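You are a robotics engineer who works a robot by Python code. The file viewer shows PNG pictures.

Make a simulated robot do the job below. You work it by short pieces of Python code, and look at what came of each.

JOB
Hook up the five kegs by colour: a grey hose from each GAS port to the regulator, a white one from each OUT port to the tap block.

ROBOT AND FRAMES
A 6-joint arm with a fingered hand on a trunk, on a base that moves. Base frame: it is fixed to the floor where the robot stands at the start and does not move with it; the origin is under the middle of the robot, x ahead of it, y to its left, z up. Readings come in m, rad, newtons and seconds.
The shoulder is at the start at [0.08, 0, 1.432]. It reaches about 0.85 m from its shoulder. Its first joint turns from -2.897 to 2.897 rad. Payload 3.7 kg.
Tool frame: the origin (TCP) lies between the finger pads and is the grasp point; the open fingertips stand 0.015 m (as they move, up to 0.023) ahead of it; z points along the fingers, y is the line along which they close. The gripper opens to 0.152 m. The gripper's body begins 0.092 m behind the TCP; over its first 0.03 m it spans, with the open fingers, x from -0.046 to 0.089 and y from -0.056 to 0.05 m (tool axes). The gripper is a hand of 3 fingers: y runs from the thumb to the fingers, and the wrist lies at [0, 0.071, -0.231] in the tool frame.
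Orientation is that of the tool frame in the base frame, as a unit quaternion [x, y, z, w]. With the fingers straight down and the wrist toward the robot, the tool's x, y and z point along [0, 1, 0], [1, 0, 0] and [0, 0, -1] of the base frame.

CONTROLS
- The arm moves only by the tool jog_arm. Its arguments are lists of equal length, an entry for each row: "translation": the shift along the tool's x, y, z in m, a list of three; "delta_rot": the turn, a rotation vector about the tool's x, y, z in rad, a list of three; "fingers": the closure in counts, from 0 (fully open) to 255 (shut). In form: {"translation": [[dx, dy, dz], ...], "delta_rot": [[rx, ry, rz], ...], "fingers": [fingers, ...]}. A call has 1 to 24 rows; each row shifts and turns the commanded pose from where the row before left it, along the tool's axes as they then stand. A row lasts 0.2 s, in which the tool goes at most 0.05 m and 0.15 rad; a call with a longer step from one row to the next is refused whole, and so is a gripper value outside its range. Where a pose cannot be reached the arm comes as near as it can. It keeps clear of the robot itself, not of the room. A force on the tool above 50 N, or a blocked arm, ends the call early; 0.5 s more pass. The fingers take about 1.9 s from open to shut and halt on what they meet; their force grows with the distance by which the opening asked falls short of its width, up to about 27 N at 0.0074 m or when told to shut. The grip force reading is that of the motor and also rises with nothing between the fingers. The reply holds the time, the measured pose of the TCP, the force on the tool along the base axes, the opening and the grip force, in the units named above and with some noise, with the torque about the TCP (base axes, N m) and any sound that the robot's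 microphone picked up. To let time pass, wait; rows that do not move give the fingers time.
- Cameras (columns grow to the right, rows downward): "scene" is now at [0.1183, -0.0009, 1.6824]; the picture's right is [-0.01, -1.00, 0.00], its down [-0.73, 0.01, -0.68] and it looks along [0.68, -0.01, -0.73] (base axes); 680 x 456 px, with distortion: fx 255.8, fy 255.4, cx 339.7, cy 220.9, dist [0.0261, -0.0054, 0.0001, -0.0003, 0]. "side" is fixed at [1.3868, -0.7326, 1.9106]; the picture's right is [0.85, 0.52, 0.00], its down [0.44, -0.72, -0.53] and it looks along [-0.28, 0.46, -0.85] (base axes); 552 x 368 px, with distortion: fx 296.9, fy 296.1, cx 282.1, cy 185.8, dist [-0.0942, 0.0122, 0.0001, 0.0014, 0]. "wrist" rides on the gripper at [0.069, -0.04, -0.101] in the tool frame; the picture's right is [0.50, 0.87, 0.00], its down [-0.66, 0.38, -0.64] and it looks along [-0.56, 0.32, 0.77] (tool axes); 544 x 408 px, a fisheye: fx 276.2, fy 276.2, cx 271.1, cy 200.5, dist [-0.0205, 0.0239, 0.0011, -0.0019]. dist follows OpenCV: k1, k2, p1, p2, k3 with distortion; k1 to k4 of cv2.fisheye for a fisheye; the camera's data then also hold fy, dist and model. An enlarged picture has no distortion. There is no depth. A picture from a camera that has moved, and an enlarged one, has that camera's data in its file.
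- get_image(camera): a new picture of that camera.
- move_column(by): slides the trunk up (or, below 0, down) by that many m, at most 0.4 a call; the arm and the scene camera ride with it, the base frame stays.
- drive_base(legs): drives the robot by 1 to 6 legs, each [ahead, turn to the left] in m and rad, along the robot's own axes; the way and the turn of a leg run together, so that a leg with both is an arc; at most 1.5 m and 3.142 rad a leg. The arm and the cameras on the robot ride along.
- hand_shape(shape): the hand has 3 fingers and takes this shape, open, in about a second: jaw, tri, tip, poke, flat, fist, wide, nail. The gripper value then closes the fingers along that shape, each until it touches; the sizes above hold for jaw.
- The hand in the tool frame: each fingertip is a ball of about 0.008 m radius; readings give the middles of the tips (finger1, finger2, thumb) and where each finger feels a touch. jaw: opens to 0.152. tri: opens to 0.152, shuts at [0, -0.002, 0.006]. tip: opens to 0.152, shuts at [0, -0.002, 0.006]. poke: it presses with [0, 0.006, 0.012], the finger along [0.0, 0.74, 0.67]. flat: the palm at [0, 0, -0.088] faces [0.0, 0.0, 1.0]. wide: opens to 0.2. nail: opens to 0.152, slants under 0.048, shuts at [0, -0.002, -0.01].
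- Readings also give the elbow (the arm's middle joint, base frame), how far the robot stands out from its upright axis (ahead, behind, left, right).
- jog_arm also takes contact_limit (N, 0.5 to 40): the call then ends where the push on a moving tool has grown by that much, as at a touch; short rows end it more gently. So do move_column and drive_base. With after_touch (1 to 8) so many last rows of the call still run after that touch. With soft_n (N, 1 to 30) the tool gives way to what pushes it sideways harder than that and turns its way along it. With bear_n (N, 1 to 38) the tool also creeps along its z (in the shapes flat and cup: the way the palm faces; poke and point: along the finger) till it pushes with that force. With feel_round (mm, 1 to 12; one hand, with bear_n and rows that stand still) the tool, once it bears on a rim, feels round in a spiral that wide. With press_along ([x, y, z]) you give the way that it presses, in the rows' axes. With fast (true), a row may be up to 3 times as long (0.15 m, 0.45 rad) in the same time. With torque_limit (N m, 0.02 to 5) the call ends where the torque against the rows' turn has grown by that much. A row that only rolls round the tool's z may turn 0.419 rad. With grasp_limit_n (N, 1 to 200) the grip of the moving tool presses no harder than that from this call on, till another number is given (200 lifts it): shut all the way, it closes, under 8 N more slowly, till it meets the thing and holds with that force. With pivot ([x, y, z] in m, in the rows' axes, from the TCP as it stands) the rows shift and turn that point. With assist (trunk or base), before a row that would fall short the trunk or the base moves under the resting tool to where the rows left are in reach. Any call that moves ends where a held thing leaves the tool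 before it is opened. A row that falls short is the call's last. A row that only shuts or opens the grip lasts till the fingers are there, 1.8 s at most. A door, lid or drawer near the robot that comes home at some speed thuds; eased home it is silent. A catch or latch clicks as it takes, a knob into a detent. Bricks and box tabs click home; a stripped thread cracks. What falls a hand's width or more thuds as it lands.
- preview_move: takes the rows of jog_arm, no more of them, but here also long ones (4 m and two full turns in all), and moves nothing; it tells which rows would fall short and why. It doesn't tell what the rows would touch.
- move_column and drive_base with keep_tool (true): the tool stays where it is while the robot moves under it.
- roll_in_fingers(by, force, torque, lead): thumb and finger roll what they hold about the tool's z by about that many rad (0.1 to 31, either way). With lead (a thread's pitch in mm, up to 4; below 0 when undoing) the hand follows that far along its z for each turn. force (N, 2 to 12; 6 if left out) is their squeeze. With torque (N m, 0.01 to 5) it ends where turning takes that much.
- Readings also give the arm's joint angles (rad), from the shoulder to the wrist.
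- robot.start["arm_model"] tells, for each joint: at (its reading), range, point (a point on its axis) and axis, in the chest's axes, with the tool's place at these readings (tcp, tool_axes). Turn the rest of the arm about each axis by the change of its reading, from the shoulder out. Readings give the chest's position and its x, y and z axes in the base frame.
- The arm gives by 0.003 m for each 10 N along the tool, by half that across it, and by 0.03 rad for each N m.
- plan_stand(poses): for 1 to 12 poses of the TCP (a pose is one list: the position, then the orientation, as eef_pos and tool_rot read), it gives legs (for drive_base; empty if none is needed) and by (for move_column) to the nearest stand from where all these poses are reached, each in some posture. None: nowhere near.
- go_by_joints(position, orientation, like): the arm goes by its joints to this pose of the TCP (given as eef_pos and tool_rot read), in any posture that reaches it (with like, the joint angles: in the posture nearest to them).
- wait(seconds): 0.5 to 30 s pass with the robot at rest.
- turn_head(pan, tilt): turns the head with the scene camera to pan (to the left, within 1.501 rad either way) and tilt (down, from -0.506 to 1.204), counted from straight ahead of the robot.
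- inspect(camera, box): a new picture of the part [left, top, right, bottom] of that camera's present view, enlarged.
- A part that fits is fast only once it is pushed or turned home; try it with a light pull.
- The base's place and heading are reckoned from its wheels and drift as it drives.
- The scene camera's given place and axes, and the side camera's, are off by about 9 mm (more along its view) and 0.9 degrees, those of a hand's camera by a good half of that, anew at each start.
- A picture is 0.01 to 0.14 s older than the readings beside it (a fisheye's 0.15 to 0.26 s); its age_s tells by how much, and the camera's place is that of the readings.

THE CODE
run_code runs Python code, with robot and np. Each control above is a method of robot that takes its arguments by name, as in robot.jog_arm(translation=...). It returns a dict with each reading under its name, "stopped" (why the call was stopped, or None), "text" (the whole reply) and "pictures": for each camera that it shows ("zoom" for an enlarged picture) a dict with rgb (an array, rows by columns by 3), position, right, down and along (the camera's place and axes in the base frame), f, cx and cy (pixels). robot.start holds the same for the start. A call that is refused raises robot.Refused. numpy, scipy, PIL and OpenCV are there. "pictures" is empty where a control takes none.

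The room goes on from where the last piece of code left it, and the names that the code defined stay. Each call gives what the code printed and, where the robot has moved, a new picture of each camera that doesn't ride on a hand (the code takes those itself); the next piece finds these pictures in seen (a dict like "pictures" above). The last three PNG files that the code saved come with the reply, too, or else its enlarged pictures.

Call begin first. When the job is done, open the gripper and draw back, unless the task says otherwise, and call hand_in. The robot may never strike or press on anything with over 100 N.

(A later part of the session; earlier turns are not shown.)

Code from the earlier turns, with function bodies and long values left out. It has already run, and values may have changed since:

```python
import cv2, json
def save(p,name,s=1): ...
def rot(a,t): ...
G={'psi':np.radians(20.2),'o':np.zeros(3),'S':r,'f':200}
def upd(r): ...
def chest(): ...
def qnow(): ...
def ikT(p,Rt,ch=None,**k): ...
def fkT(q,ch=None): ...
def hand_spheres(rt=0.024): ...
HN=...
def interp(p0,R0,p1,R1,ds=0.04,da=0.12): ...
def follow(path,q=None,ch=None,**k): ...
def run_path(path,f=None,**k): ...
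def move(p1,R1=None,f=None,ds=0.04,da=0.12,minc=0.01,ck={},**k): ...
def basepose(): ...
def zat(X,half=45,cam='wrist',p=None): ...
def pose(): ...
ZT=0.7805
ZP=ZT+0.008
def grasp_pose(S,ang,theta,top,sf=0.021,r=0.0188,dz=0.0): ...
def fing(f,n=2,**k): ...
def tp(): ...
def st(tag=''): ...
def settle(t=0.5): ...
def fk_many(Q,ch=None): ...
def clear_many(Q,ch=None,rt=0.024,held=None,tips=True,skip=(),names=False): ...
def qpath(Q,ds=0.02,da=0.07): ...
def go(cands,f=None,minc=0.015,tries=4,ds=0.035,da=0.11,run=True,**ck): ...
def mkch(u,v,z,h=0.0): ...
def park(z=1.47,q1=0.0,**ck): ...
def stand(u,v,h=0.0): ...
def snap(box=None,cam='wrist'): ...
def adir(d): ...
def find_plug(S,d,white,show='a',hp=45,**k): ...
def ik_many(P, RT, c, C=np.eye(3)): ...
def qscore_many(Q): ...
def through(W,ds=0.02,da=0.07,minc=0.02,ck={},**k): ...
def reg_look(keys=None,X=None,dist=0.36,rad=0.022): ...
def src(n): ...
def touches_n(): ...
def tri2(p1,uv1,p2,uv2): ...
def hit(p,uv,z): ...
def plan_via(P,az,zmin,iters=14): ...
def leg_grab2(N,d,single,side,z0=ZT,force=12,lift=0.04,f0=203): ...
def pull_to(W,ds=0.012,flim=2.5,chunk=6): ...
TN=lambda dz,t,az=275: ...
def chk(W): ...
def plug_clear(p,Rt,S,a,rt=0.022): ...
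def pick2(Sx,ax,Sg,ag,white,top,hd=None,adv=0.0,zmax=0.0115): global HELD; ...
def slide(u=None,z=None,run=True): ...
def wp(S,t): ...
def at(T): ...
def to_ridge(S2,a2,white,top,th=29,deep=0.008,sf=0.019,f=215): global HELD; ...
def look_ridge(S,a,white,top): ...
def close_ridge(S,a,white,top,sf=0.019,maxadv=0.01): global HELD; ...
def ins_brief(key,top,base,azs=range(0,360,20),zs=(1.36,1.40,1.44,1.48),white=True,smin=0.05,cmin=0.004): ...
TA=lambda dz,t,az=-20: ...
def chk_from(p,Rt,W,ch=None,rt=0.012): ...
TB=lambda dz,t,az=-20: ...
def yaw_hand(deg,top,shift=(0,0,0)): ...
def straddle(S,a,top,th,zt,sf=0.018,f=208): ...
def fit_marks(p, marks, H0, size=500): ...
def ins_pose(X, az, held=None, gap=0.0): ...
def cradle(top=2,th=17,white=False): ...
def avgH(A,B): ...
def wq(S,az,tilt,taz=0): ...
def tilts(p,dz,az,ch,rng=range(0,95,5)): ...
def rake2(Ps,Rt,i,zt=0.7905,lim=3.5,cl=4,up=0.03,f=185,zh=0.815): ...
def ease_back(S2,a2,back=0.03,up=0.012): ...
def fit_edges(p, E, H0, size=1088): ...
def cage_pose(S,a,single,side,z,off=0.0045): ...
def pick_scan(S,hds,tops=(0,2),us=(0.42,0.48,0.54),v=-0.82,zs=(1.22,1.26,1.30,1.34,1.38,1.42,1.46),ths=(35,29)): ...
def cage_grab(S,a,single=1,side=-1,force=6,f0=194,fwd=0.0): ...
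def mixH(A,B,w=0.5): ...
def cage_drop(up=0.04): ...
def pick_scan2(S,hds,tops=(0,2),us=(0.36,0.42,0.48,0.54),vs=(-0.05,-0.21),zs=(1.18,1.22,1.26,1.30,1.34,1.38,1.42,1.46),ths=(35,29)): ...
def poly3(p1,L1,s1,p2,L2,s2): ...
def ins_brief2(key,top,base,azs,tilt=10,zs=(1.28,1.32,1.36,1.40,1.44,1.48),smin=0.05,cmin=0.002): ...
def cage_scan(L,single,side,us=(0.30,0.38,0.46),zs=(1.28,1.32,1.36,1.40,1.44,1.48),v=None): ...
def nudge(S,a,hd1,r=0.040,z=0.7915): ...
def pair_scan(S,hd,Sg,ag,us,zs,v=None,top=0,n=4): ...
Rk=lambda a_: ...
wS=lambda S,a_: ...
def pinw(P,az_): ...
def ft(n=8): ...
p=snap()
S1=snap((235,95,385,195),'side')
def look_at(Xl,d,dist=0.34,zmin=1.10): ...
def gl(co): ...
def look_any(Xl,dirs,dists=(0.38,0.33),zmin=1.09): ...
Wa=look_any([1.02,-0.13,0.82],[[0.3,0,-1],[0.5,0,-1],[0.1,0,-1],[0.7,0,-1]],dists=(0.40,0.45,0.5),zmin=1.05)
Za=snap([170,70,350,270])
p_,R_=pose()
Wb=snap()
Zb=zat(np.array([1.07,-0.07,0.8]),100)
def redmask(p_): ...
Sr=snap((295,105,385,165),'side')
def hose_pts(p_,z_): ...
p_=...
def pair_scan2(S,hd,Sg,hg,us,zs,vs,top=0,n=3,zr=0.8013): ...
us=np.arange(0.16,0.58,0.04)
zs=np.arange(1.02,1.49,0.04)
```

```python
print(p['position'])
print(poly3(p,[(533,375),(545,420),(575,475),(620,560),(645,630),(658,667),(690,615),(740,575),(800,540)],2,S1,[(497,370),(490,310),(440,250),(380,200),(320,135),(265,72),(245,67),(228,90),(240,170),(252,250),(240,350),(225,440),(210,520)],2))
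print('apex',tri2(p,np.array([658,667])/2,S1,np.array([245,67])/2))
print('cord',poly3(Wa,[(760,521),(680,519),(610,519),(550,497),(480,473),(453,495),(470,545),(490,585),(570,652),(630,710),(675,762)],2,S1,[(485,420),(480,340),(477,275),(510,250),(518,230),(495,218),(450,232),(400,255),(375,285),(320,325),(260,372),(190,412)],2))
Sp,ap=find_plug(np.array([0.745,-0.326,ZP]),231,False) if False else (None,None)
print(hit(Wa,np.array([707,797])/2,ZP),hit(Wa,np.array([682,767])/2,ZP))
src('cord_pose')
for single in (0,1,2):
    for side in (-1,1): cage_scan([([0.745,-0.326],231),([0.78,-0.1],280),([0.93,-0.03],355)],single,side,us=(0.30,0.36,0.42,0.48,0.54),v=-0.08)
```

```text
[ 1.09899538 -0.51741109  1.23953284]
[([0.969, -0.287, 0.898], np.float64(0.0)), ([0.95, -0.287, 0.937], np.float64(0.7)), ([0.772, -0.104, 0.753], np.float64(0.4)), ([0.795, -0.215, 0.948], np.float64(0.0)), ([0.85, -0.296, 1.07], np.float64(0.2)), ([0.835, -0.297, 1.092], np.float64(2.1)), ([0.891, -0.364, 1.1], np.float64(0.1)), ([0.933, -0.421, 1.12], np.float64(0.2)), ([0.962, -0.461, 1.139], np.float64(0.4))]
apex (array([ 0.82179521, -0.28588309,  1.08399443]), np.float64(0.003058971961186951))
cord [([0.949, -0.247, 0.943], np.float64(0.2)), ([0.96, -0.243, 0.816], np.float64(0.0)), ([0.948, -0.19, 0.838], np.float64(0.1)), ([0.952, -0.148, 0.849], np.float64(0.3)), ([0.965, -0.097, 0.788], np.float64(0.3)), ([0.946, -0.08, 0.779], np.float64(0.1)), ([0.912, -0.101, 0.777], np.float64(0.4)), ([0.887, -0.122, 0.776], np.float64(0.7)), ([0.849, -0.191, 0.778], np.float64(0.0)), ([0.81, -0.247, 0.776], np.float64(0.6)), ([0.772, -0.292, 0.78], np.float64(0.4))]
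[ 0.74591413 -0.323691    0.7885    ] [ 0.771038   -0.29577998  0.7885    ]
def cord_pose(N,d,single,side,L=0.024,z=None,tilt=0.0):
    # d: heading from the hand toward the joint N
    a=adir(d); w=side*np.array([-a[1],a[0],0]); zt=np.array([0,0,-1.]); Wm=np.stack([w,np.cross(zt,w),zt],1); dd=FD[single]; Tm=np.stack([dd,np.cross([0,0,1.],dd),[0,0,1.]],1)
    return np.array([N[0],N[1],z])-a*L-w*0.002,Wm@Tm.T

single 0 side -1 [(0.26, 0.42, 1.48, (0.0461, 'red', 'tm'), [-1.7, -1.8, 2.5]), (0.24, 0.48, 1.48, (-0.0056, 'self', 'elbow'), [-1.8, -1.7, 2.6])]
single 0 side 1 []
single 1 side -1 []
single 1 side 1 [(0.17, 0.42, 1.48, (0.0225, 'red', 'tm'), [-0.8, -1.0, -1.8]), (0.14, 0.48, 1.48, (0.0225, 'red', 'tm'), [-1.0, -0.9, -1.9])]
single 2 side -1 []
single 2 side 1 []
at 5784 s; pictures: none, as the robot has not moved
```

```python
ARCH=np.array([[0.974,-0.29,0.86],[0.969,-0.287,0.90],[0.95,-0.287,0.94],[0.85,-0.29,1.06],[0.825,-0.288,1.087],[0.80,-0.33,1.085],[0.78,-0.42,1.05],[0.765,-0.49,1.01]])
ARCHP=np.concatenate([np.linspace(ARCH[i],ARCH[i+1],6) for i in range(len(ARCH)-1)])
def arch_clear(Qs,ch=None,rt=0.028,PTS=None):
    PTS=ARCHP if PTS is None else PTS
    p_,Rt,sh,el,f0,Wr=fk_many(np.array(Qs),ch); Hs=hand_spheres(rt); Ps=[np.einsum('nij,kj->nki',Rt,Hs[:,:3])+p_[:,None]]; ra=[Hs[:,3]]; nm=list(HN); t=np.linspace(0,1,6)[None,:,None]
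    for a_,b_,rr,n_ in ((sh,el,0.055,'upper'),(el,f0,0.055,'elbow'),(f0,Wr,0.045,'fore')):
        Ps.append(a_[:,None]+(b_-a_)[:,None]*t); ra.append(np.full(6,rr)); nm+=[n_]*6
    Ps=np.concatenate(Ps,1); ra=np.concatenate(ra); Dd=np.linalg.norm(Ps[:,:,None]-PTS[None,None],axis=3).min(2)-ra; i=np.unravel_index(Dd.argmin(),Dd.shape); return round(float(Dd.min()),3),nm[i[1]],int(i[0])
def cage_path(WP,single,side,ds=0.03,da=0.12):
    PP=[cage_pose(np.array([w[0],w[1],ZP]),adir(w[2]),single,side,w[3]) for w in WP]; path=[PP[0]]
    for i in range(len(PP)-1): path+=interp(*PP[i],*PP[i+1],ds,da)
    return path
def cage_way_scan(WP,us,zs,vs=(-0.08,),n=3):
    for single in (0,1,2):
      for side in (-1,1):
        path=cage_path(WP,single,side); Pp=np.array([x[0] for x in path]); Rr=np.array([x[1] for x in path]); res=[]
        for v_ in vs:
          for u_ in us:
            for z_ in zs:
                Qs=ik_many(Pp,Rr,np.array([u_,v_,z_])); s_=qscore_many(Qs).min()
                if not s_>0.02 or Qs[:,1].min()<-0.32 or np.abs(np.diff(Qs,axis=0)).max()>0.8: continue
                ch=mkch(u_,v_,z_); cl=clear_many(Qs,ch,rt=0.028,tips=False,names=True,skip=('table',))
                if cl[0]<0.003: continue
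                res.append((round(float(s_),2),round(float(u_),2),v_,round(float(z_),2),cl,arch_clear(Qs,ch),Qs[[0,-1],5].round(1).tolist()))
        print(single,side,sorted(res,reverse=True)[:n])
z0=ZT+0.016
WP=[(0.745,-0.326,231,z0+0.06),(0.745,-0.326,231,z0),(0.745,-0.326,231,z0+0.02),(0.69,-0.12,180,z0+0.03),(0.70,0.08,135,z0+0.11),(0.85,0.13,100,z0+0.11),(0.96,0.05,55,z0+0.02),(0.96,0.05,55,z0)]
us=np.arange(0.16,0.52,0.04); zs=np.arange(1.24,1.49,0.04)
cage_way_scan(WP,us,zs,(-0.08,-0.21),2); print('first part'); cage_way_scan(WP[:4],us,zs,(-0.08,-0.21),2)
print('second part'); cage_way_scan([(0.69,-0.12,180,z0)]+WP[3:],us,zs,(-0.08,-0.21),2)
```

```text
0 -1 []
0 1 []
1 -1 []
1 1 []
2 -1 []
2 1 []
first part
0 -1 [(0.06, 0.32, -0.21, 1.48, (0.1207, 'blocks', 'f2k1', 2), (0.017, 'wrist', 0), [-1.4, -0.2]), (0.05, 0.36, -0.08, 1.48, (0.1207, 'blocks', 'f2k1', 2), (0.017, 'wrist', 0), [-1.7, -0.6])]
0 1 [(0.19, 0.28, -0.21, 1.44, (0.0915, 'self', 'elbow', 11), (-0.003, 'wrist', 1), [1.3, 2.7]), (0.18, 0.24, -0.21, 1.4, (0.1219, 'blocks', 'cam', 2), (-0.003, 'wrist', 1), [1.4, 2.7])]
1 -1 []
1 1 []
2 -1 []
2 1 [(0.35, 0.28, -0.21, 1.48, (0.1236, 'kegB', 'cam', 2), (0.054, 'flange', 0), [-2.5, -1.0]), (0.33, 0.24, -0.21, 1.44, (0.1236, 'kegB', 'cam', 2), (0.054, 'flange', 0), [-2.5, -1.1])]
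second part
0 -1 []
0 1 []
1 -1 []
1 1 []
2 -1 []
2 1 []
at 5784 s; pictures: none, as the robot has not moved
```

```python
sh_=0.22
WPr=[(0.745,-0.326,231,z0+0.06),(0.745,-0.326,231,z0),(0.745,-0.326,231,z0+0.02),(0.69,-0.12,180,z0+0.03),(0.70,0.08,135,z0+0.11),(0.72,0.10,95,z0+0.11),(0.96-sh_,0.04,50,z0+0.02),(0.96-sh_,0.04,50,z0)]
us=np.arange(0.16,0.36,0.03); zs=np.arange(1.28,1.49,0.04)
cage_way_scan(WPr,us,zs,(-0.08,-0.14,-0.21),2)
print('to 10'); WPr2=WPr[:-2]+[(0.96-sh_,0.0,10,z0+0.02),(0.96-sh_,0.0,10,z0)]
cage_way_scan(WPr2,us,zs,(-0.08,-0.14,-0.21),2)
```

```text
0 -1 []
0 1 []
1 -1 []
1 1 []
2 -1 []
2 1 []
to 10
0 -1 []
0 1 []
1 -1 []
1 1 []
2 -1 []
2 1 []
at 5784 s; pictures: none, as the robot has not moved
```

```python
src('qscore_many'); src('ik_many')
def wp_scan(w,single,side,v_,us=np.arange(0.16,0.58,0.04),zs=np.arange(1.20,1.49,0.04)):
    p_,Rt=cage_pose(np.array([w[0],w[1],ZP]),adir(w[2]),single,side,w[3]); out=[]
    for u_ in us:
        best=None
        for z_ in zs:
            Qs=ik_many(p_[None],Rt[None],np.array([u_,v_,z_])); s_=qscore_many(Qs).min()
            if not s_>0.03 or Qs[0,1]<-0.32: continue
            if clear_many(Qs,mkch(u_,v_,z_),rt=0.028,tips=False,skip=('table',))[0]<0.003: continue
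            best=(best or [])+[(z_,Qs[0,5])]
        if best: out.append('%.2f:%.2f-%.2f(%.1f)'%(u_,best[0][0],best[-1][0],best[-1][1]))
    print(w[:3],' '.join(out))
for v_ in (-0.08,-0.21):
    print('v',v_)
    for w in WP[1:2]+WP[3:6]+[(0.96,0.05,55,z0),(0.94,-0.02,10,z0)]: wp_scan(w,2,1,v_)
```

```text
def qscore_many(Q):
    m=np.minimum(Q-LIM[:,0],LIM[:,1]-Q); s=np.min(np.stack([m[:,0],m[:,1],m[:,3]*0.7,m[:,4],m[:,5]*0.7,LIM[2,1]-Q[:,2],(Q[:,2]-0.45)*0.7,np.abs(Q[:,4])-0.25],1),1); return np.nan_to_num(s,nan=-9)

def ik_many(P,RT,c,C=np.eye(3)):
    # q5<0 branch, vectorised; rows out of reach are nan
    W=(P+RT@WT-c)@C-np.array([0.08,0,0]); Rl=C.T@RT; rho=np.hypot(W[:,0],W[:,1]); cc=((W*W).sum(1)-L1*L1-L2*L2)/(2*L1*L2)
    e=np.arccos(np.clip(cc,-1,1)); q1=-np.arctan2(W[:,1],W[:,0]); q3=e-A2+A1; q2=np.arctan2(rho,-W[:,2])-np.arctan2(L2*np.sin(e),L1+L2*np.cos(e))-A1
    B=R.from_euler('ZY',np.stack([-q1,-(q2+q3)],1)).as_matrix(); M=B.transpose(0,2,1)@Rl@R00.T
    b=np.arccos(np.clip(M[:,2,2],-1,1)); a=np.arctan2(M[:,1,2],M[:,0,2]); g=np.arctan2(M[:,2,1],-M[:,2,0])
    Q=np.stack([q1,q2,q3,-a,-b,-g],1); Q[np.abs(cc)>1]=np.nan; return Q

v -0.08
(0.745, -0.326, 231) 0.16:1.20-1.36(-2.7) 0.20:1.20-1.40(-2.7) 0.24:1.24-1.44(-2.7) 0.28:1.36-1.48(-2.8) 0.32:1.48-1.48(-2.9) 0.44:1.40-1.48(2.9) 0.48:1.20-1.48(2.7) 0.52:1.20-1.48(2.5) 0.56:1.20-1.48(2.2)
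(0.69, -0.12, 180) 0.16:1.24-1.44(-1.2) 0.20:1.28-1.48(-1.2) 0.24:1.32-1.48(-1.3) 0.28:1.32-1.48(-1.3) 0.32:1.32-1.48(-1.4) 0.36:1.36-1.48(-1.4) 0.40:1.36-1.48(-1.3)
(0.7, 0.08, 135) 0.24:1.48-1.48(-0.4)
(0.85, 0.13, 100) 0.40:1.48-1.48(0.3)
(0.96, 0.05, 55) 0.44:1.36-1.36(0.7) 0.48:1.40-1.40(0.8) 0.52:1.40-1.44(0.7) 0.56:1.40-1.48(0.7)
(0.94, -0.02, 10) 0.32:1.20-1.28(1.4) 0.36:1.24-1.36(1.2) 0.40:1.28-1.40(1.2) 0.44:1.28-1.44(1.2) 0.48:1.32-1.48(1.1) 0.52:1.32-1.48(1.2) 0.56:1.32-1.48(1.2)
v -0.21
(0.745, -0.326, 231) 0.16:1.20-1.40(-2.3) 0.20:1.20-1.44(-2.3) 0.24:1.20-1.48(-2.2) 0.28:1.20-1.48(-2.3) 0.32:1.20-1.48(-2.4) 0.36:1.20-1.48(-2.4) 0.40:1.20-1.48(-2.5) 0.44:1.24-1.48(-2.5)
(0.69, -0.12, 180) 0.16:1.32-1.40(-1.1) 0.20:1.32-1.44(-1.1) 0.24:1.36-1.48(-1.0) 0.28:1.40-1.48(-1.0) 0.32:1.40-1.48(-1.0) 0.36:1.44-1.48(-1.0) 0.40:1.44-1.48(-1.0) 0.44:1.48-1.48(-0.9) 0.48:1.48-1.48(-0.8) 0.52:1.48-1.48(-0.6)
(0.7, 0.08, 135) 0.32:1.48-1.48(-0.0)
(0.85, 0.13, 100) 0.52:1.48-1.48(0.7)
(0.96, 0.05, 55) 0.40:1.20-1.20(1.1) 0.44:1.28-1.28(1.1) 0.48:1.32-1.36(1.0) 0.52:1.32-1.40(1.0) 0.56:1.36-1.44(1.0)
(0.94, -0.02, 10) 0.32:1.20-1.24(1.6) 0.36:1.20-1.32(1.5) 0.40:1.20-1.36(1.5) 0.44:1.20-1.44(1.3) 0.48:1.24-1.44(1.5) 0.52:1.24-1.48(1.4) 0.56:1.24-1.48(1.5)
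at 5784 s; pictures: none, as the robot has not moved
```

```python
def cage_w(w,single,side,b=(0.52,-0.21)):
    p_,Rt=cage_pose(np.array([w[0],w[1],ZP]),adir(w[2]),single,side,w[3]); t=w[4] if len(w)>4 else 0
    if t:
        ra=np.degrees(np.arctan2(p_[1]-b[1],p_[0]-b[0])); Rt=rot(adir(ra+90),np.radians(-t))@Rt
    return p_,Rt
def cage_path(WP,single,side,ds=0.03,da=0.12):
    PP=[cage_w(w,single,side) for w in WP]; path=[PP[0]]
    for i in range(len(PP)-1): path+=interp(*PP[i],*PP[i+1],ds,da)
    return path
for t in (20,35):
    WP=[(0.745,-0.326,231,z0+0.06),(0.745,-0.326,231,z0),(0.745,-0.326,231,z0+0.02),(0.71,-0.12,180,z0+0.04,t*0.4),(0.73,0.11,135,z0+0.13,t),(0.84,0.14,95,z0+0.13,t),(0.92,0.06,45,z0+0.11,t*0.6),(0.93,-0.01,15,z0+0.11,0)]
    print('tilt',t); cage_way_scan(WP,np.arange(0.32,0.56,0.02),(1.44,1.48),(-0.21,-0.16),2)
```

```text
tilt 20
0 -1 []
0 1 []
1 -1 []
1 1 []
2 -1 []
2 1 []
tilt 35
0 -1 [(0.09, 0.32, -0.21, 1.48, (0.1207, 'blocks', 'f2k1', 2), (0.017, 'wrist', 0), [-1.4, 2.4]), (0.08, 0.48, -0.21, 1.48, (0.0096, 'self', 'elbow', 9), (0.017, 'wrist', 0), [-1.5, 2.8])]
0 1 []
1 -1 []
1 1 []
2 -1 []
2 1 [(0.12, 0.4, -0.21, 1.48, (0.0217, 'self', 'elbow', 6), (0.054, 'flange', 0), [-2.6, 1.5]), (0.12, 0.38, -0.16, 1.48, (0.0337, 'self', 'elbow', 8), (0.054, 'flange', 0), [-2.8, 1.3])]
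at 5784 s; pictures: none, as the robot has not moved
```

```python
p_,R_=pose(); move(p_+[0,0,0.1],R_,ck={'rt':0.08}); fing(200)
park(1.48); stand(0.40,-0.21)
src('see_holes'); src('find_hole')
o=reg_look(['Gg'],X=np.array([1.0,-0.45,0.93]),dist=0.42)
Wc=snap(); save(Wc,'a',2); print(basepose(),pose()[0])
```

```text
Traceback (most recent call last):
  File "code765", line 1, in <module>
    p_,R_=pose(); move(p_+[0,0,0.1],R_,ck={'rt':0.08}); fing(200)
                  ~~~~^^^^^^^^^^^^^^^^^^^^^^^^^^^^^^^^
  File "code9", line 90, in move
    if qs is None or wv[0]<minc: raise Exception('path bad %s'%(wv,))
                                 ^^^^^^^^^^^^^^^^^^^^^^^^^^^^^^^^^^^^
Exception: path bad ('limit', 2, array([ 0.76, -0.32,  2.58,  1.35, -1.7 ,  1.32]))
at 5784 s; pictures: none, as the robot has not moved
```

```python
fing(200)
park(1.48,run=False); print('arch',arch_clear(G['Q'],rt=0.024),[fkT(q_)[0].round(2).tolist() for q_ in G['Q'][::max(1,len(G['Q'])//5)]])
if arch_clear(G['Q'],rt=0.024)[0]>0.0:
    park(1.48); stand(0.40,-0.21)
    o=reg_look(['Gg'],X=np.array([1.0,-0.45,0.95]),dist=0.45)
    Wc=snap(); save(Wc,'a',2); print(basepose(),pose()[0])
```

```text
arch (0.109, 'wrist', 15) [[0.94, -0.09, 1.07], [1.02, -0.1, 1.13], [1.08, -0.09, 1.2], [1.1, -0.08, 1.23], [1.12, -0.08, 1.26]]
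base [ 0.401 -0.208  0.005]
registered 1 shift [ -8.5 -10.7] yaw 0.0 res 0.0
[ 0.40968582 -0.19727581  0.00458797] [ 0.98592661 -0.43115393  1.26800469]
at 5813 s; pictures: scene, side, a.png
```

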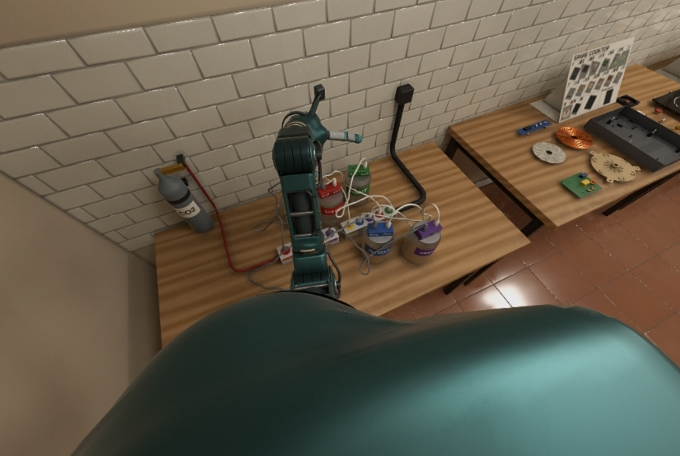

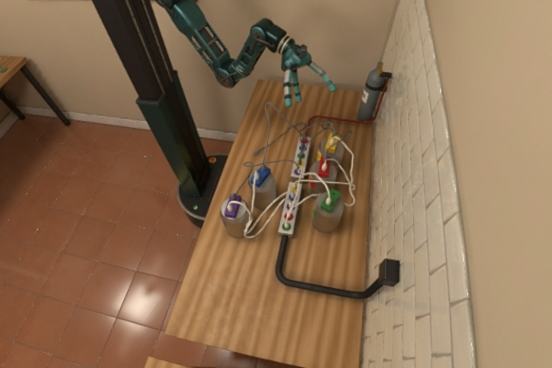

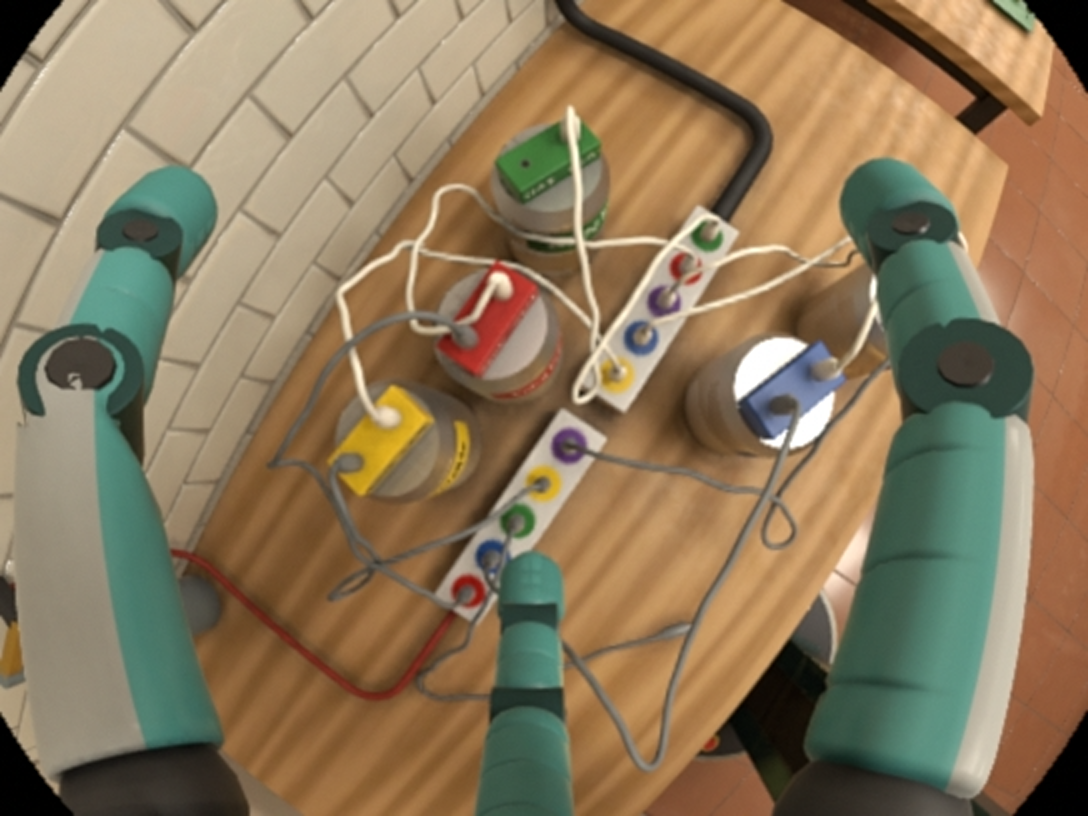

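```python
fing(194)
Sp=np.array([0.7535,-0.3155,ZP]); ap=adir(229)
pv,Rv_=cage_w((0.70,-0.20,215,ZT+0.11),2,1)
cands=[q_ for q_ in ikT(pv,Rv_) if q_[4]<0]; print([q_.round(2) for q_ in cands])
Qp=go(cands,rt=0.028,run=False); print(arch_clear(Qp),[fkT(q_)[0].round(2).tolist() for q_ in Qp[::max(1,len(Qp)//8)]])
```

```text
[array([-0.38, -0.31,  1.93, -0.68, -1.46, -1.77])]
(0.0, 'tp', 260) [[0.99, -0.43, 1.27], [0.96, -0.41, 1.21], [0.94, -0.39, 1.18], [0.93, -0.38, 1.17], [0.92, -0.37, 1.13], [0.9, -0.34, 1.08], [0.86, -0.29, 1.01], [0.79, -0.23, 0.94]]
at 5815 s; pictures: scene, side
```

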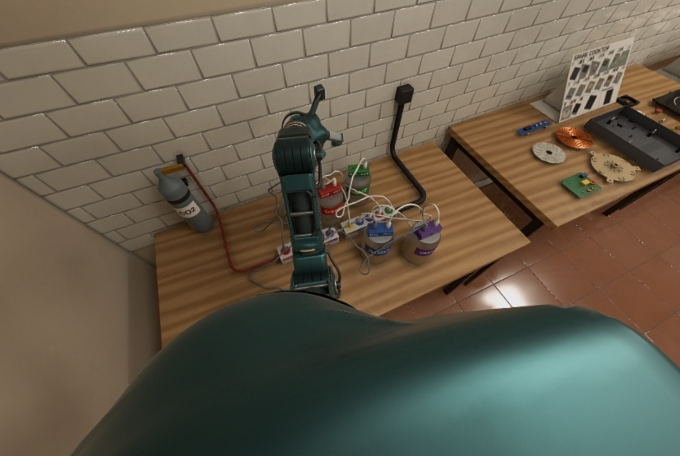

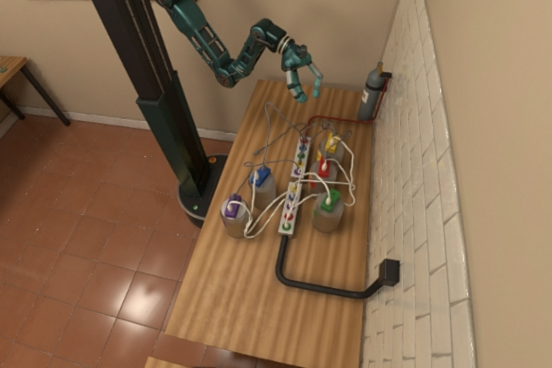

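```python
def jpath(qlist,n=30):
    return np.concatenate([np.linspace(a_,b_,n) for a_,b_ in zip(qlist[:-1],qlist[1:])])
q0=qnow(); qa=q0.copy(); qa[0]=-0.45; qt=cands[0].copy(); qt[1]=-0.28; qb=qt.copy(); qb[0]=-0.55
Qp=jpath([q0,qa,qb,qt]); print(q0.round(2),arch_clear(Qp),clear_many(Qp,rt=0.028,names=True),[fkT(q_)[0].round(2).tolist() for q_ in Qp[::10]],np.abs(Qp[:,4]).min())
if arch_clear(Qp)[0]>0.02 and clear_many(Qp,rt=0.028).min()>0.015:
    r=run_path(qpath(Qp,0.035,0.11)); settle(); st(); print(qnow().round(2),pose()[0])
    p1,R1=cage_pose(Sp,ap,2,1,ZT+0.09); path=interp(*pose(),p1,R1,0.02,0.08); qs,wv=follow(path,rt=0.028); print(wv,None if qs is None else arch_clear(qs))
    if qs is not None and wv[0]>0.01:
        run_path(path); settle(); Sp,ap=find_plug(Sp,229,False)
```

```text
[ 0.32  0.49  2.12 -0.04 -1.34  2.52] (0.113, 'palm', 89) (0.0087, 'self', 'elbow', 89) [[0.99, -0.43, 1.27], [1.03, -0.29, 1.27], [1.03, -0.15, 1.27], [1.0, -0.02, 1.27], [1.01, -0.08, 1.22], [0.92, -0.03, 1.06], [0.72, -0.14, 0.9], [0.72, -0.16, 0.9], [0.72, -0.17, 0.9]] 1.342
at 5815 s; pictures: none, as the robot has not moved
```

```python
pv,Rv_=cage_w((0.745,-0.21,222,ZT+0.11),2,1); qt=[q_ for q_ in ikT(pv,Rv_) if q_[4]<0][0]; qb=qt.copy(); qb[0]=-0.55
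Qp=jpath([q0,qa,qb,qt]); print(qt.round(2),arch_clear(Qp),clear_many(Qp,rt=0.028,names=True))
if arch_clear(Qp)[0]>0.02 and clear_many(Qp,rt=0.028).min()>0.012:
    r=run_path(qpath(Qp,0.035,0.11)); settle(); st(); print(qnow().round(2),pose()[0])
    p1,R1=cage_pose(Sp,ap,2,1,ZT+0.09); path=interp(*pose(),p1,R1,0.02,0.08); qs,wv=follow(path,rt=0.028); print(wv,None if qs is None else arch_clear(qs))
    if qs is not None and wv[0]>0.01:
        run_path(path); settle(); Sp,ap=find_plug(Sp,229,False)
```

```text
[-0.26 -0.22  1.86 -0.63 -1.33 -1.98] (0.088, 'palm', 89) (0.0254, 'self', 'elbow', 89)
Traceback (most recent call last):
  File "code769", line 4, in <module>
    r=run_path(qpath(Qp,0.035,0.11)); settle(); st(); print(qnow().round(2),pose()[0])
  File "code9", line 82, in run_path
    r=upd(robot.jog_arm(translation=T[i:i+24],delta_rot=D[i:i+24],fingers=[int(f)]*len(T[i:i+24]),**k))
          ~~~~~~~~~~~~~^^^^^^^^^^^^^^^^^^^^^^^^^^^^^^^^^^^^^^^^^^^^^^^^^^^^^^^^^^^^^^^^^^^^^^^^^^^^^^^
Refused: row 10 steps farther than a row can; nothing moved
at 5815 s; pictures: scene, side
```

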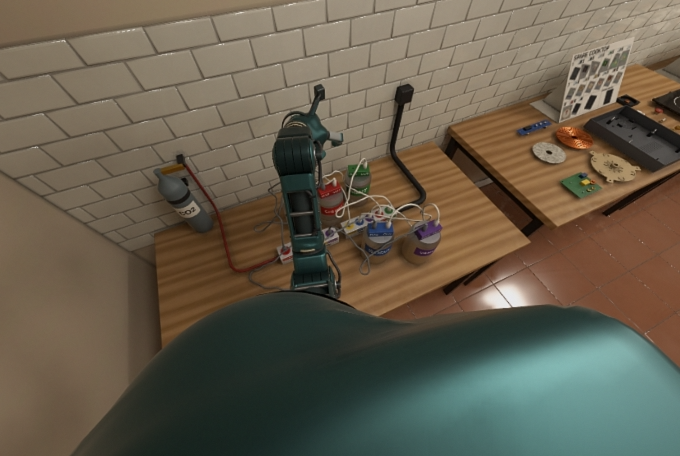

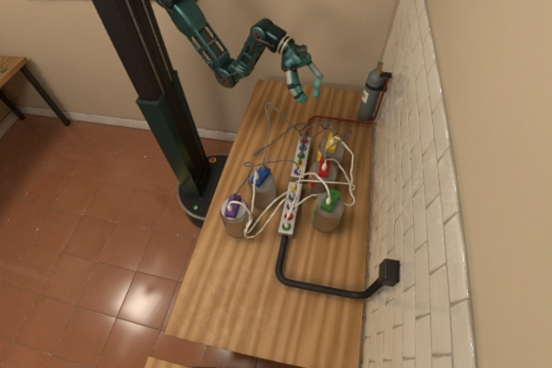

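```python
Qp=jpath([qnow(),qa,qb,qt],200)
r=run_path(qpath(Qp,0.035,0.11)); settle(); st(); print(qnow().round(2),pose()[0])
p1,R1=cage_pose(Sp,ap,2,1,ZT+0.09); path=interp(*pose(),p1,R1,0.02,0.08); qs,wv=follow(path,rt=0.028); print(wv,None if qs is None else arch_clear(qs))
if qs is not None and wv[0]>0.01:
    run_path(path); settle(); Sp,ap=find_plug(Sp,229,False)
```

```text
z 0.8901 tipz [0.8841 0.8839 0.8846] r [0.0261 0.0263 0.0262] tz [0.0059 0.0061 0.0056] [False, False, False] chord None 0.0375 0.1 [0.2, 0.4, 0.4]
[-0.25 -0.22  1.85 -0.64 -1.32 -1.98] [ 0.75257038 -0.19955878  0.89007332]
(0.0762, 'table', 'f1tip', 5) (0.044, 'flange', 5)
plug [ 0.7495 -0.3223  0.7894] -129.6 0.697
at 5830 s; pictures: scene, side, a.png
```

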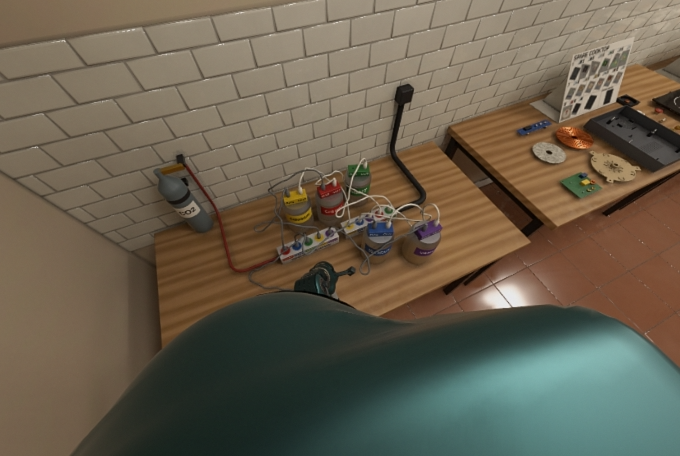

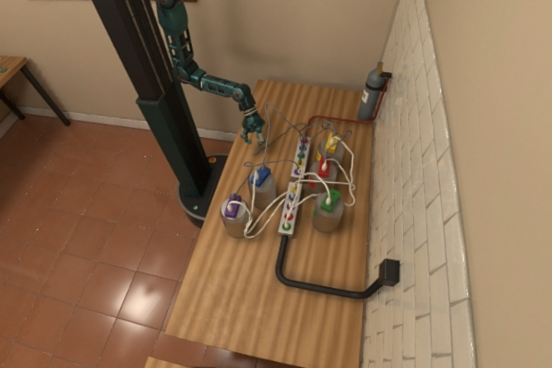

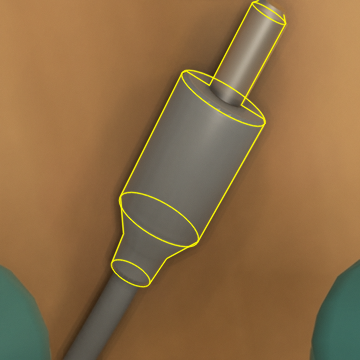

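```python
p0,R0=cage_pose(Sp,ap,2,1,z0+0.005); q00=[q_ for q_ in ikT(p0,R0) if q_[4]<0][0]
def test_cage(WP):
    PP=[(p0,R0)]+[cage_w(w,2,1) for w in WP]; path=[]
    for i in range(len(PP)-1): path+=interp(*PP[i],*PP[i+1],0.015,0.07)
    qs,wv=follow(path,q00,rt=0.028,tips=False)
    if qs is None: print('bad',wv,len(path)); return
    qs=np.array(qs); print(len(path),wv,qscore_many(qs).min().round(2),qs.min(0).round(2),qs.max(0).round(2),arch_clear(qs))
for h_,t in ((0.13,35),(0.16,40),(0.16,48)):
    WP=[(0.75,-0.32,230,z0+0.025),(0.72,-0.12,180,z0+0.05,t*0.4),(0.74,0.12,135,z0+h_,t),(0.84,0.15,95,z0+h_,t),(0.92,0.06,45,z0+0.11,t*0.6),(0.93,-0.01,15,z0+0.11,0)]
    test_cage(WP)
```

```text
65 (0.0552, 'table', 'f1m', 0) 0.11 [-0.82 -0.24  0.89 -0.68 -1.9  -2.51] [ 0.28  0.55  1.67  0.71 -0.72  1.48] (0.073, 'wrist', 1)
67 (0.0552, 'table', 'f1m', 0) 0.1 [-0.82 -0.25  0.89 -0.68 -1.9  -2.51] [ 0.28  0.55  1.78  0.72 -0.72  1.48] (0.073, 'wrist', 1)
68 (0.0552, 'table', 'f1m', 0) 0.23 [-0.8  -0.27  0.89 -0.67 -1.78 -2.51] [ 0.28  0.55  1.83  0.75 -0.72  1.48] (0.073, 'wrist', 1)
at 5830 s; pictures: none, as the robot has not moved
```

```python
WP=[(0.75,-0.32,230,z0+0.02),(0.72,-0.12,180,z0+0.045,18),(0.74,0.12,135,z0+0.16,46),(0.84,0.15,95,z0+0.16,46),(0.92,0.06,45,z0+0.11,27),(0.93,-0.01,15,z0+0.11,0)]
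ok=cage_grab(Sp,ap,single=2,side=1,force=6); print(tp())
SV=[]
if ok and touches_n()==3:
    through([cage_w(w,2,1) for w in WP[:2]],ds=0.02,da=0.08,minc=-1,ck={'rt':0.028,'tips':False}); st('P1'); print(tp())
    save(np.hstack([snap([150,60,390,300])['rgb'],cv2.resize(snap((225,70,355,200),'side')['rgb'],(544,544))]),'b')
```

```text
down z 0.7968 tipz [0.7909 0.7907 0.7911] r [0.0266 0.0263 0.0262] tz [0.006  0.0061 0.0056] [False, True, False] chord None 0.0378 0.1 [0.5, -0.2, 0.9]
shut z 0.7974 tipz [0.7928 0.7925 0.791 ] r [0.0161 0.0153 0.0193] tz [0.0047 0.0049 0.0064] [True, True, True] chord 17.8 0.02 4.3 [-1.2, 0.5, -0.1]
up z 0.8017 tipz [0.796  0.7956 0.7972] r [0.0163 0.0164 0.0178] tz [0.0058 0.0061 0.0044] [True, True, True] chord 17.3 0.0203 4.8 [0.0, 0.0, 0.3]
[[0.0104, 0.0039, 0.0067], [-0.0116, 0.0011, 0.0073], [-0.0006, -0.0122, 0.0056]]
P1 z 0.8426 tipz [0.834  0.8433 0.836 ] r [0.0163 0.0162 0.0178] tz [0.0058 0.0045 0.0043] [True, True, True] chord 16.8 0.0203 4.5 [-0.2, -0.5, -0.8]
[[0.0109, 0.0037, 0.0068], [-0.0118, 0.0007, 0.007], [-0.0002, -0.0114, 0.0057]]
at 5847 s; pictures: scene, side, a.png, b.png
```

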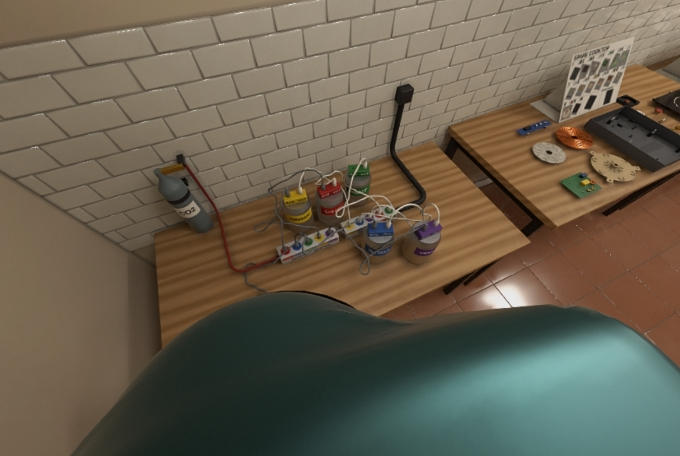

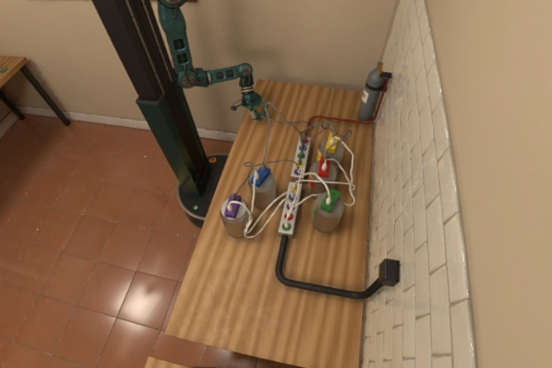

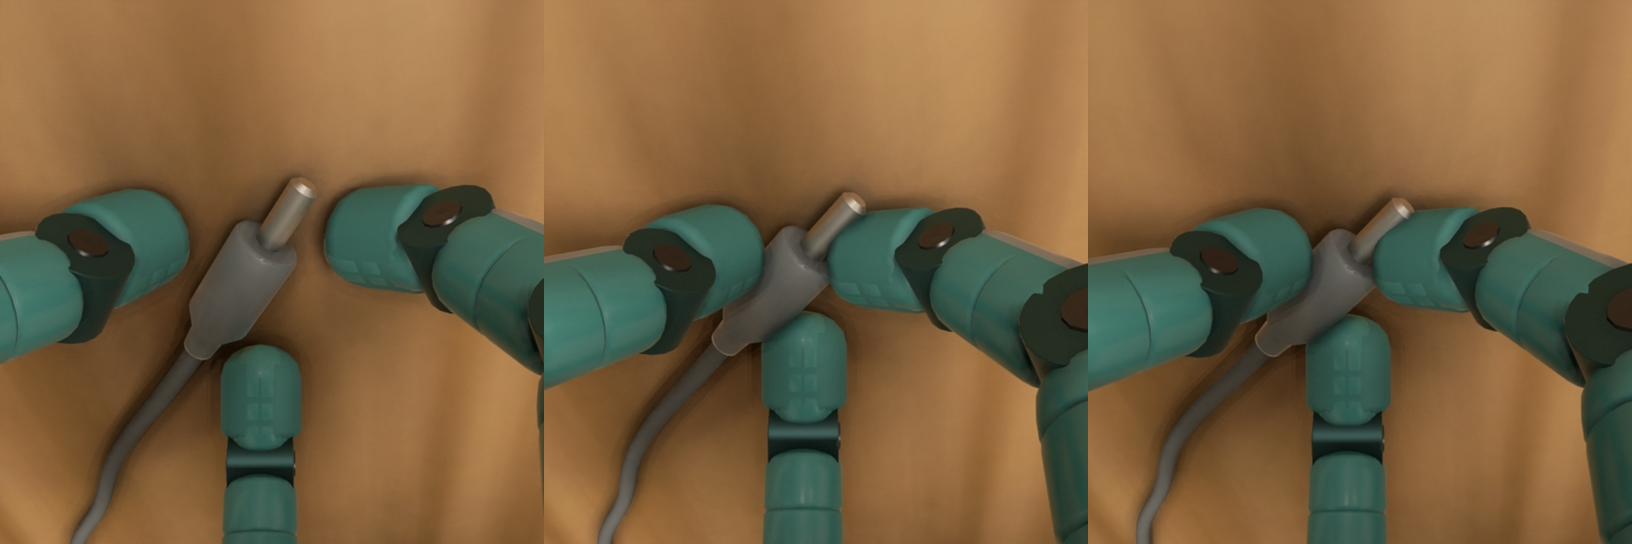

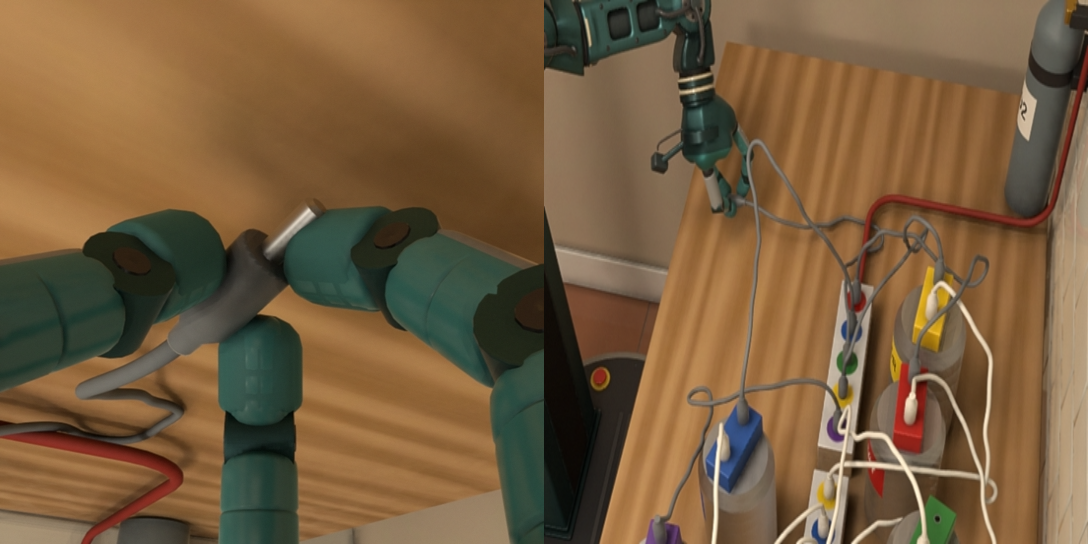

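```python
ims=[]
for w in WP[2:4]:
    r=through([cage_w(w,2,1)],ds=0.025,da=0.1,minc=-1,ck={'rt':0.028,'tips':False}); st('P'); print(tp())
    ims.append(np.hstack([snap([150,60,390,300])['rgb'],cv2.resize(snap((235,45,365,175),'side')['rgb'],(544,544))]))
    if touches_n()<2: break
save(np.vstack(ims),'b')
```

```text
P z 0.9567 tipz [0.9598 0.9575 0.9411] r [0.0163 0.0162 0.0178] tz [0.0058 0.0045 0.0043] [True, True, True] chord 15.9 0.0202 4.5 [0.3, -0.1, -0.7]
[[0.0114, 0.004, 0.0076], [-0.0114, 0.0007, 0.007], [-0.0005, -0.0109, 0.0063]]
P z 0.9558 tipz [0.9628 0.9496 0.9436] r [0.0163 0.0162 0.0178] tz [0.0058 0.0056 0.0043] [True, True, True] chord 18.3 0.0202 4.3 [-0.3, 0.1, -0.5]
[[0.0119, 0.0038, 0.0078], [-0.0116, 0.003, 0.0073], [-0.0004, -0.0114, 0.0061]]
at 5852 s; pictures: scene, side, b.png
```

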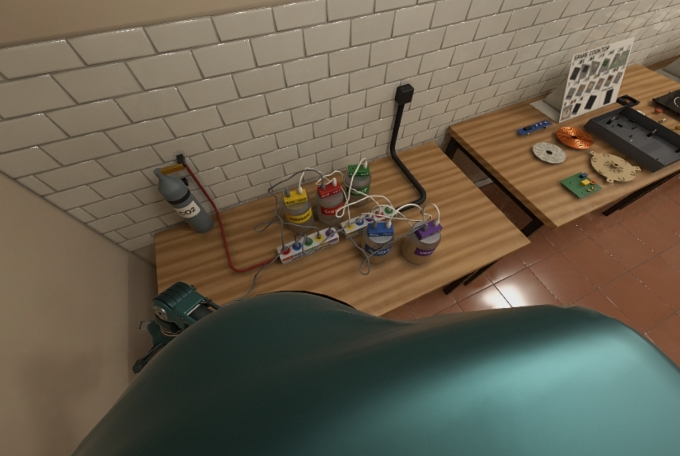

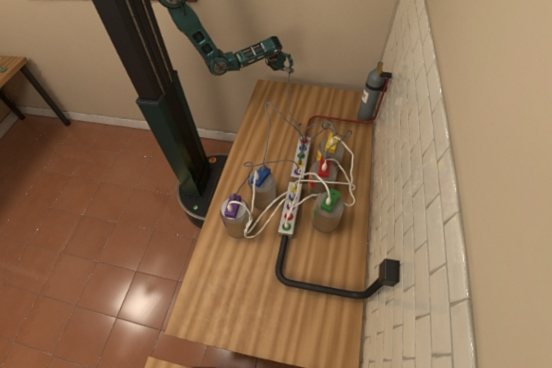

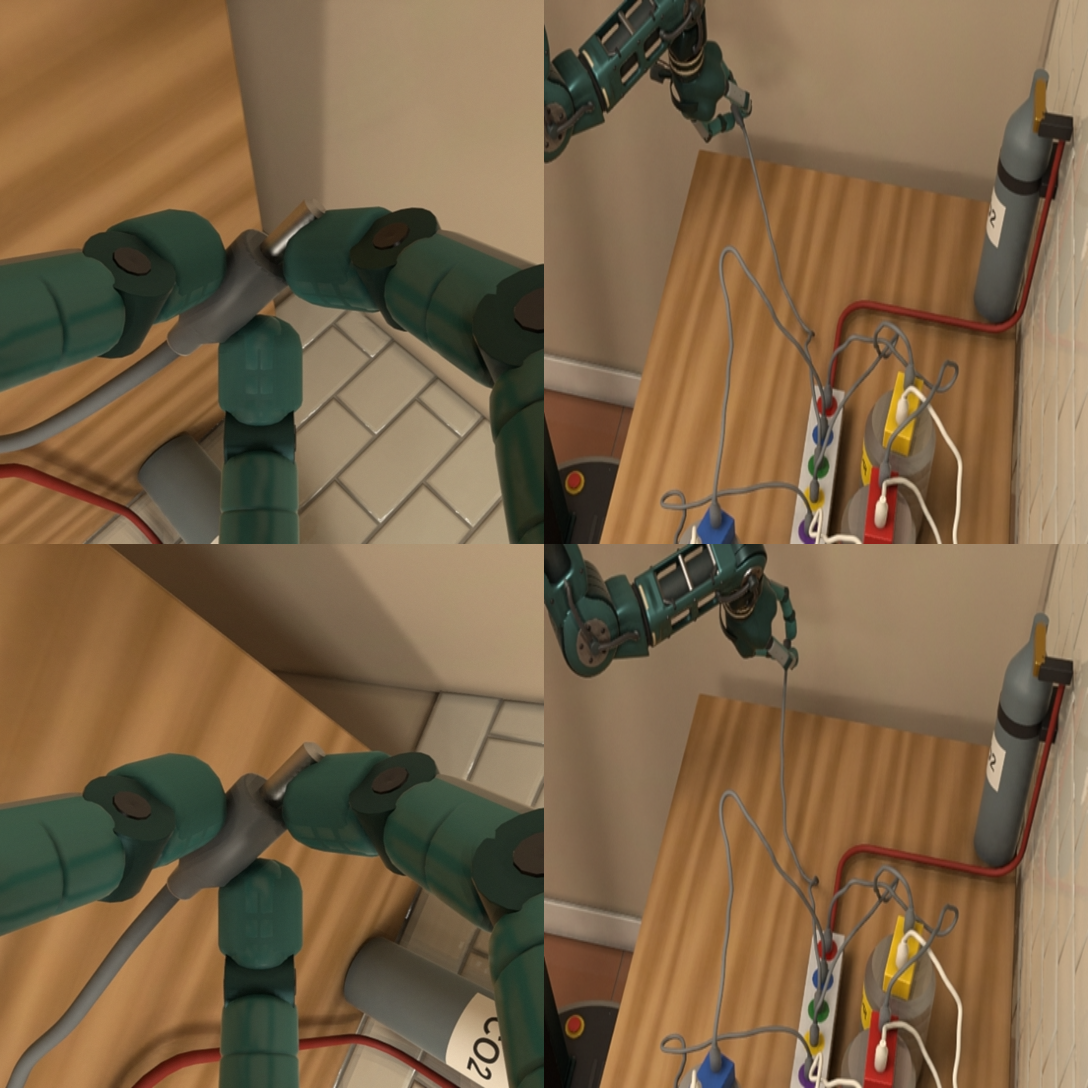

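```python
b0=basepose(); chn=mkch(b0[0]+0.08,b0[1],chest()[0][2],b0[2])
P4=cage_w((0.90,0.13,65,z0+0.15,42),2,1)
qs,wv=follow(interp(*pose(),*P4,0.02,0.08),rt=0.028,tips=False); print(wv,qs[-1].round(2))
for t5,hh in ((0,0.11),(10,0.11),(20,0.10)):
    P5=cage_w((1.02,0.035,25,z0+hh,t5),2,1,b=(0.6,-0.21))
    q5,wv=follow(interp(P4[0]+[0.08,0,0],P4[1],*P5,0.02,0.08),qs[-1],chn,rt=0.028,tips=False); print(t5,wv,None if q5 is None else (q5[-1].round(2),qscore_many(np.array(q5)).min()))
    if q5 is not None: print(clear_many(np.array(q5[-1:]),(chn[0]-[0,0,hh],chn[1]),rt=0.028,tips=False,names=True,skip=('table',)))
```

```text
(0.1613, 'table', 'f2m', 6) [-0.48  0.3   1.31  0.71 -1.42  0.64]
0 (0.1004, 'co2', 'f1k1', 12) (array([-0.32,  0.76,  0.47,  0.71, -1.38,  1.26]), np.float64(0.010632052931506802))
(0.0294, 'red', 'f2m', 0)
10 (0.1089, 'co2', 'f1k1', 10) (array([-0.3 ,  0.53,  0.9 ,  0.74, -1.42,  1.27]), np.float64(0.3171212263298971))
(0.0245, 'red', 'f2m', 0)
20 (0.1042, 'red', 'f2m', 9) (array([-0.28,  0.4 ,  1.05,  0.8 , -1.32,  1.14]), np.float64(0.4181901613335289))
(0.0204, 'red', 'f2m', 0)
at 5852 s; pictures: none, as the robot has not moved
```

```python
ims=[]
def duo(): return np.hstack([snap([150,60,390,300])['rgb'],cv2.resize(snap((245,55,375,185),'side')['rgb'],(544,544))])
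through([P4],ds=0.025,da=0.1,minc=-1,ck={'rt':0.028,'tips':False}); st('P4')
r=upd(robot.drive_base(legs=[[0.08,0]])); st('driven'); print(r['stopped'],basepose()); ims.append(duo())
if touches_n()>=2 and not r['stopped']:
    P5=cage_w((1.02,0.035,25,z0+0.11,10),2,1,b=(0.6,-0.21))
    through([P5],ds=0.02,da=0.09,minc=-1,ck={'rt':0.028,'tips':False}); st('P5')
    upd(robot.move_column(by=-0.09)); st('low'); ims.append(duo())
save(np.vstack(ims),'b')
```

```text
P4 z 0.9463 tipz [0.9529 0.9359 0.9386] r [0.0163 0.0162 0.0178] tz [0.0058 0.0056 0.0043] [True, True, True] chord 17.7 0.0195 4.1 [-0.6, -1.3, 0.2]
driven z 0.9473 tipz [0.9539 0.9368 0.9396] r [0.0163 0.0162 0.0178] tz [0.0058 0.0056 0.0043] [True, True, True] chord 17.5 0.0195 4.8 [0.5, 0.0, 0.5]
None [ 0.49169846 -0.19912445  0.00558797]
P5 z 0.9056 tipz [0.9022 0.8975 0.9017] r [0.0163 0.0162 0.0178] tz [0.0058 0.0056 0.0043] [True, True, True] chord 18.0 0.0194 4.5 [0.1, 0.3, 0.2]
low z 0.8162 tipz [0.8129 0.8081 0.8123] r [0.0149 0.0162 0.0178] tz [0.0055 0.0056 0.0043] [True, True, True] chord 17.1 0.0196 5.1 [-0.9, 0.7, 0.6]
at 5859 s; pictures: scene, side, b.png
```

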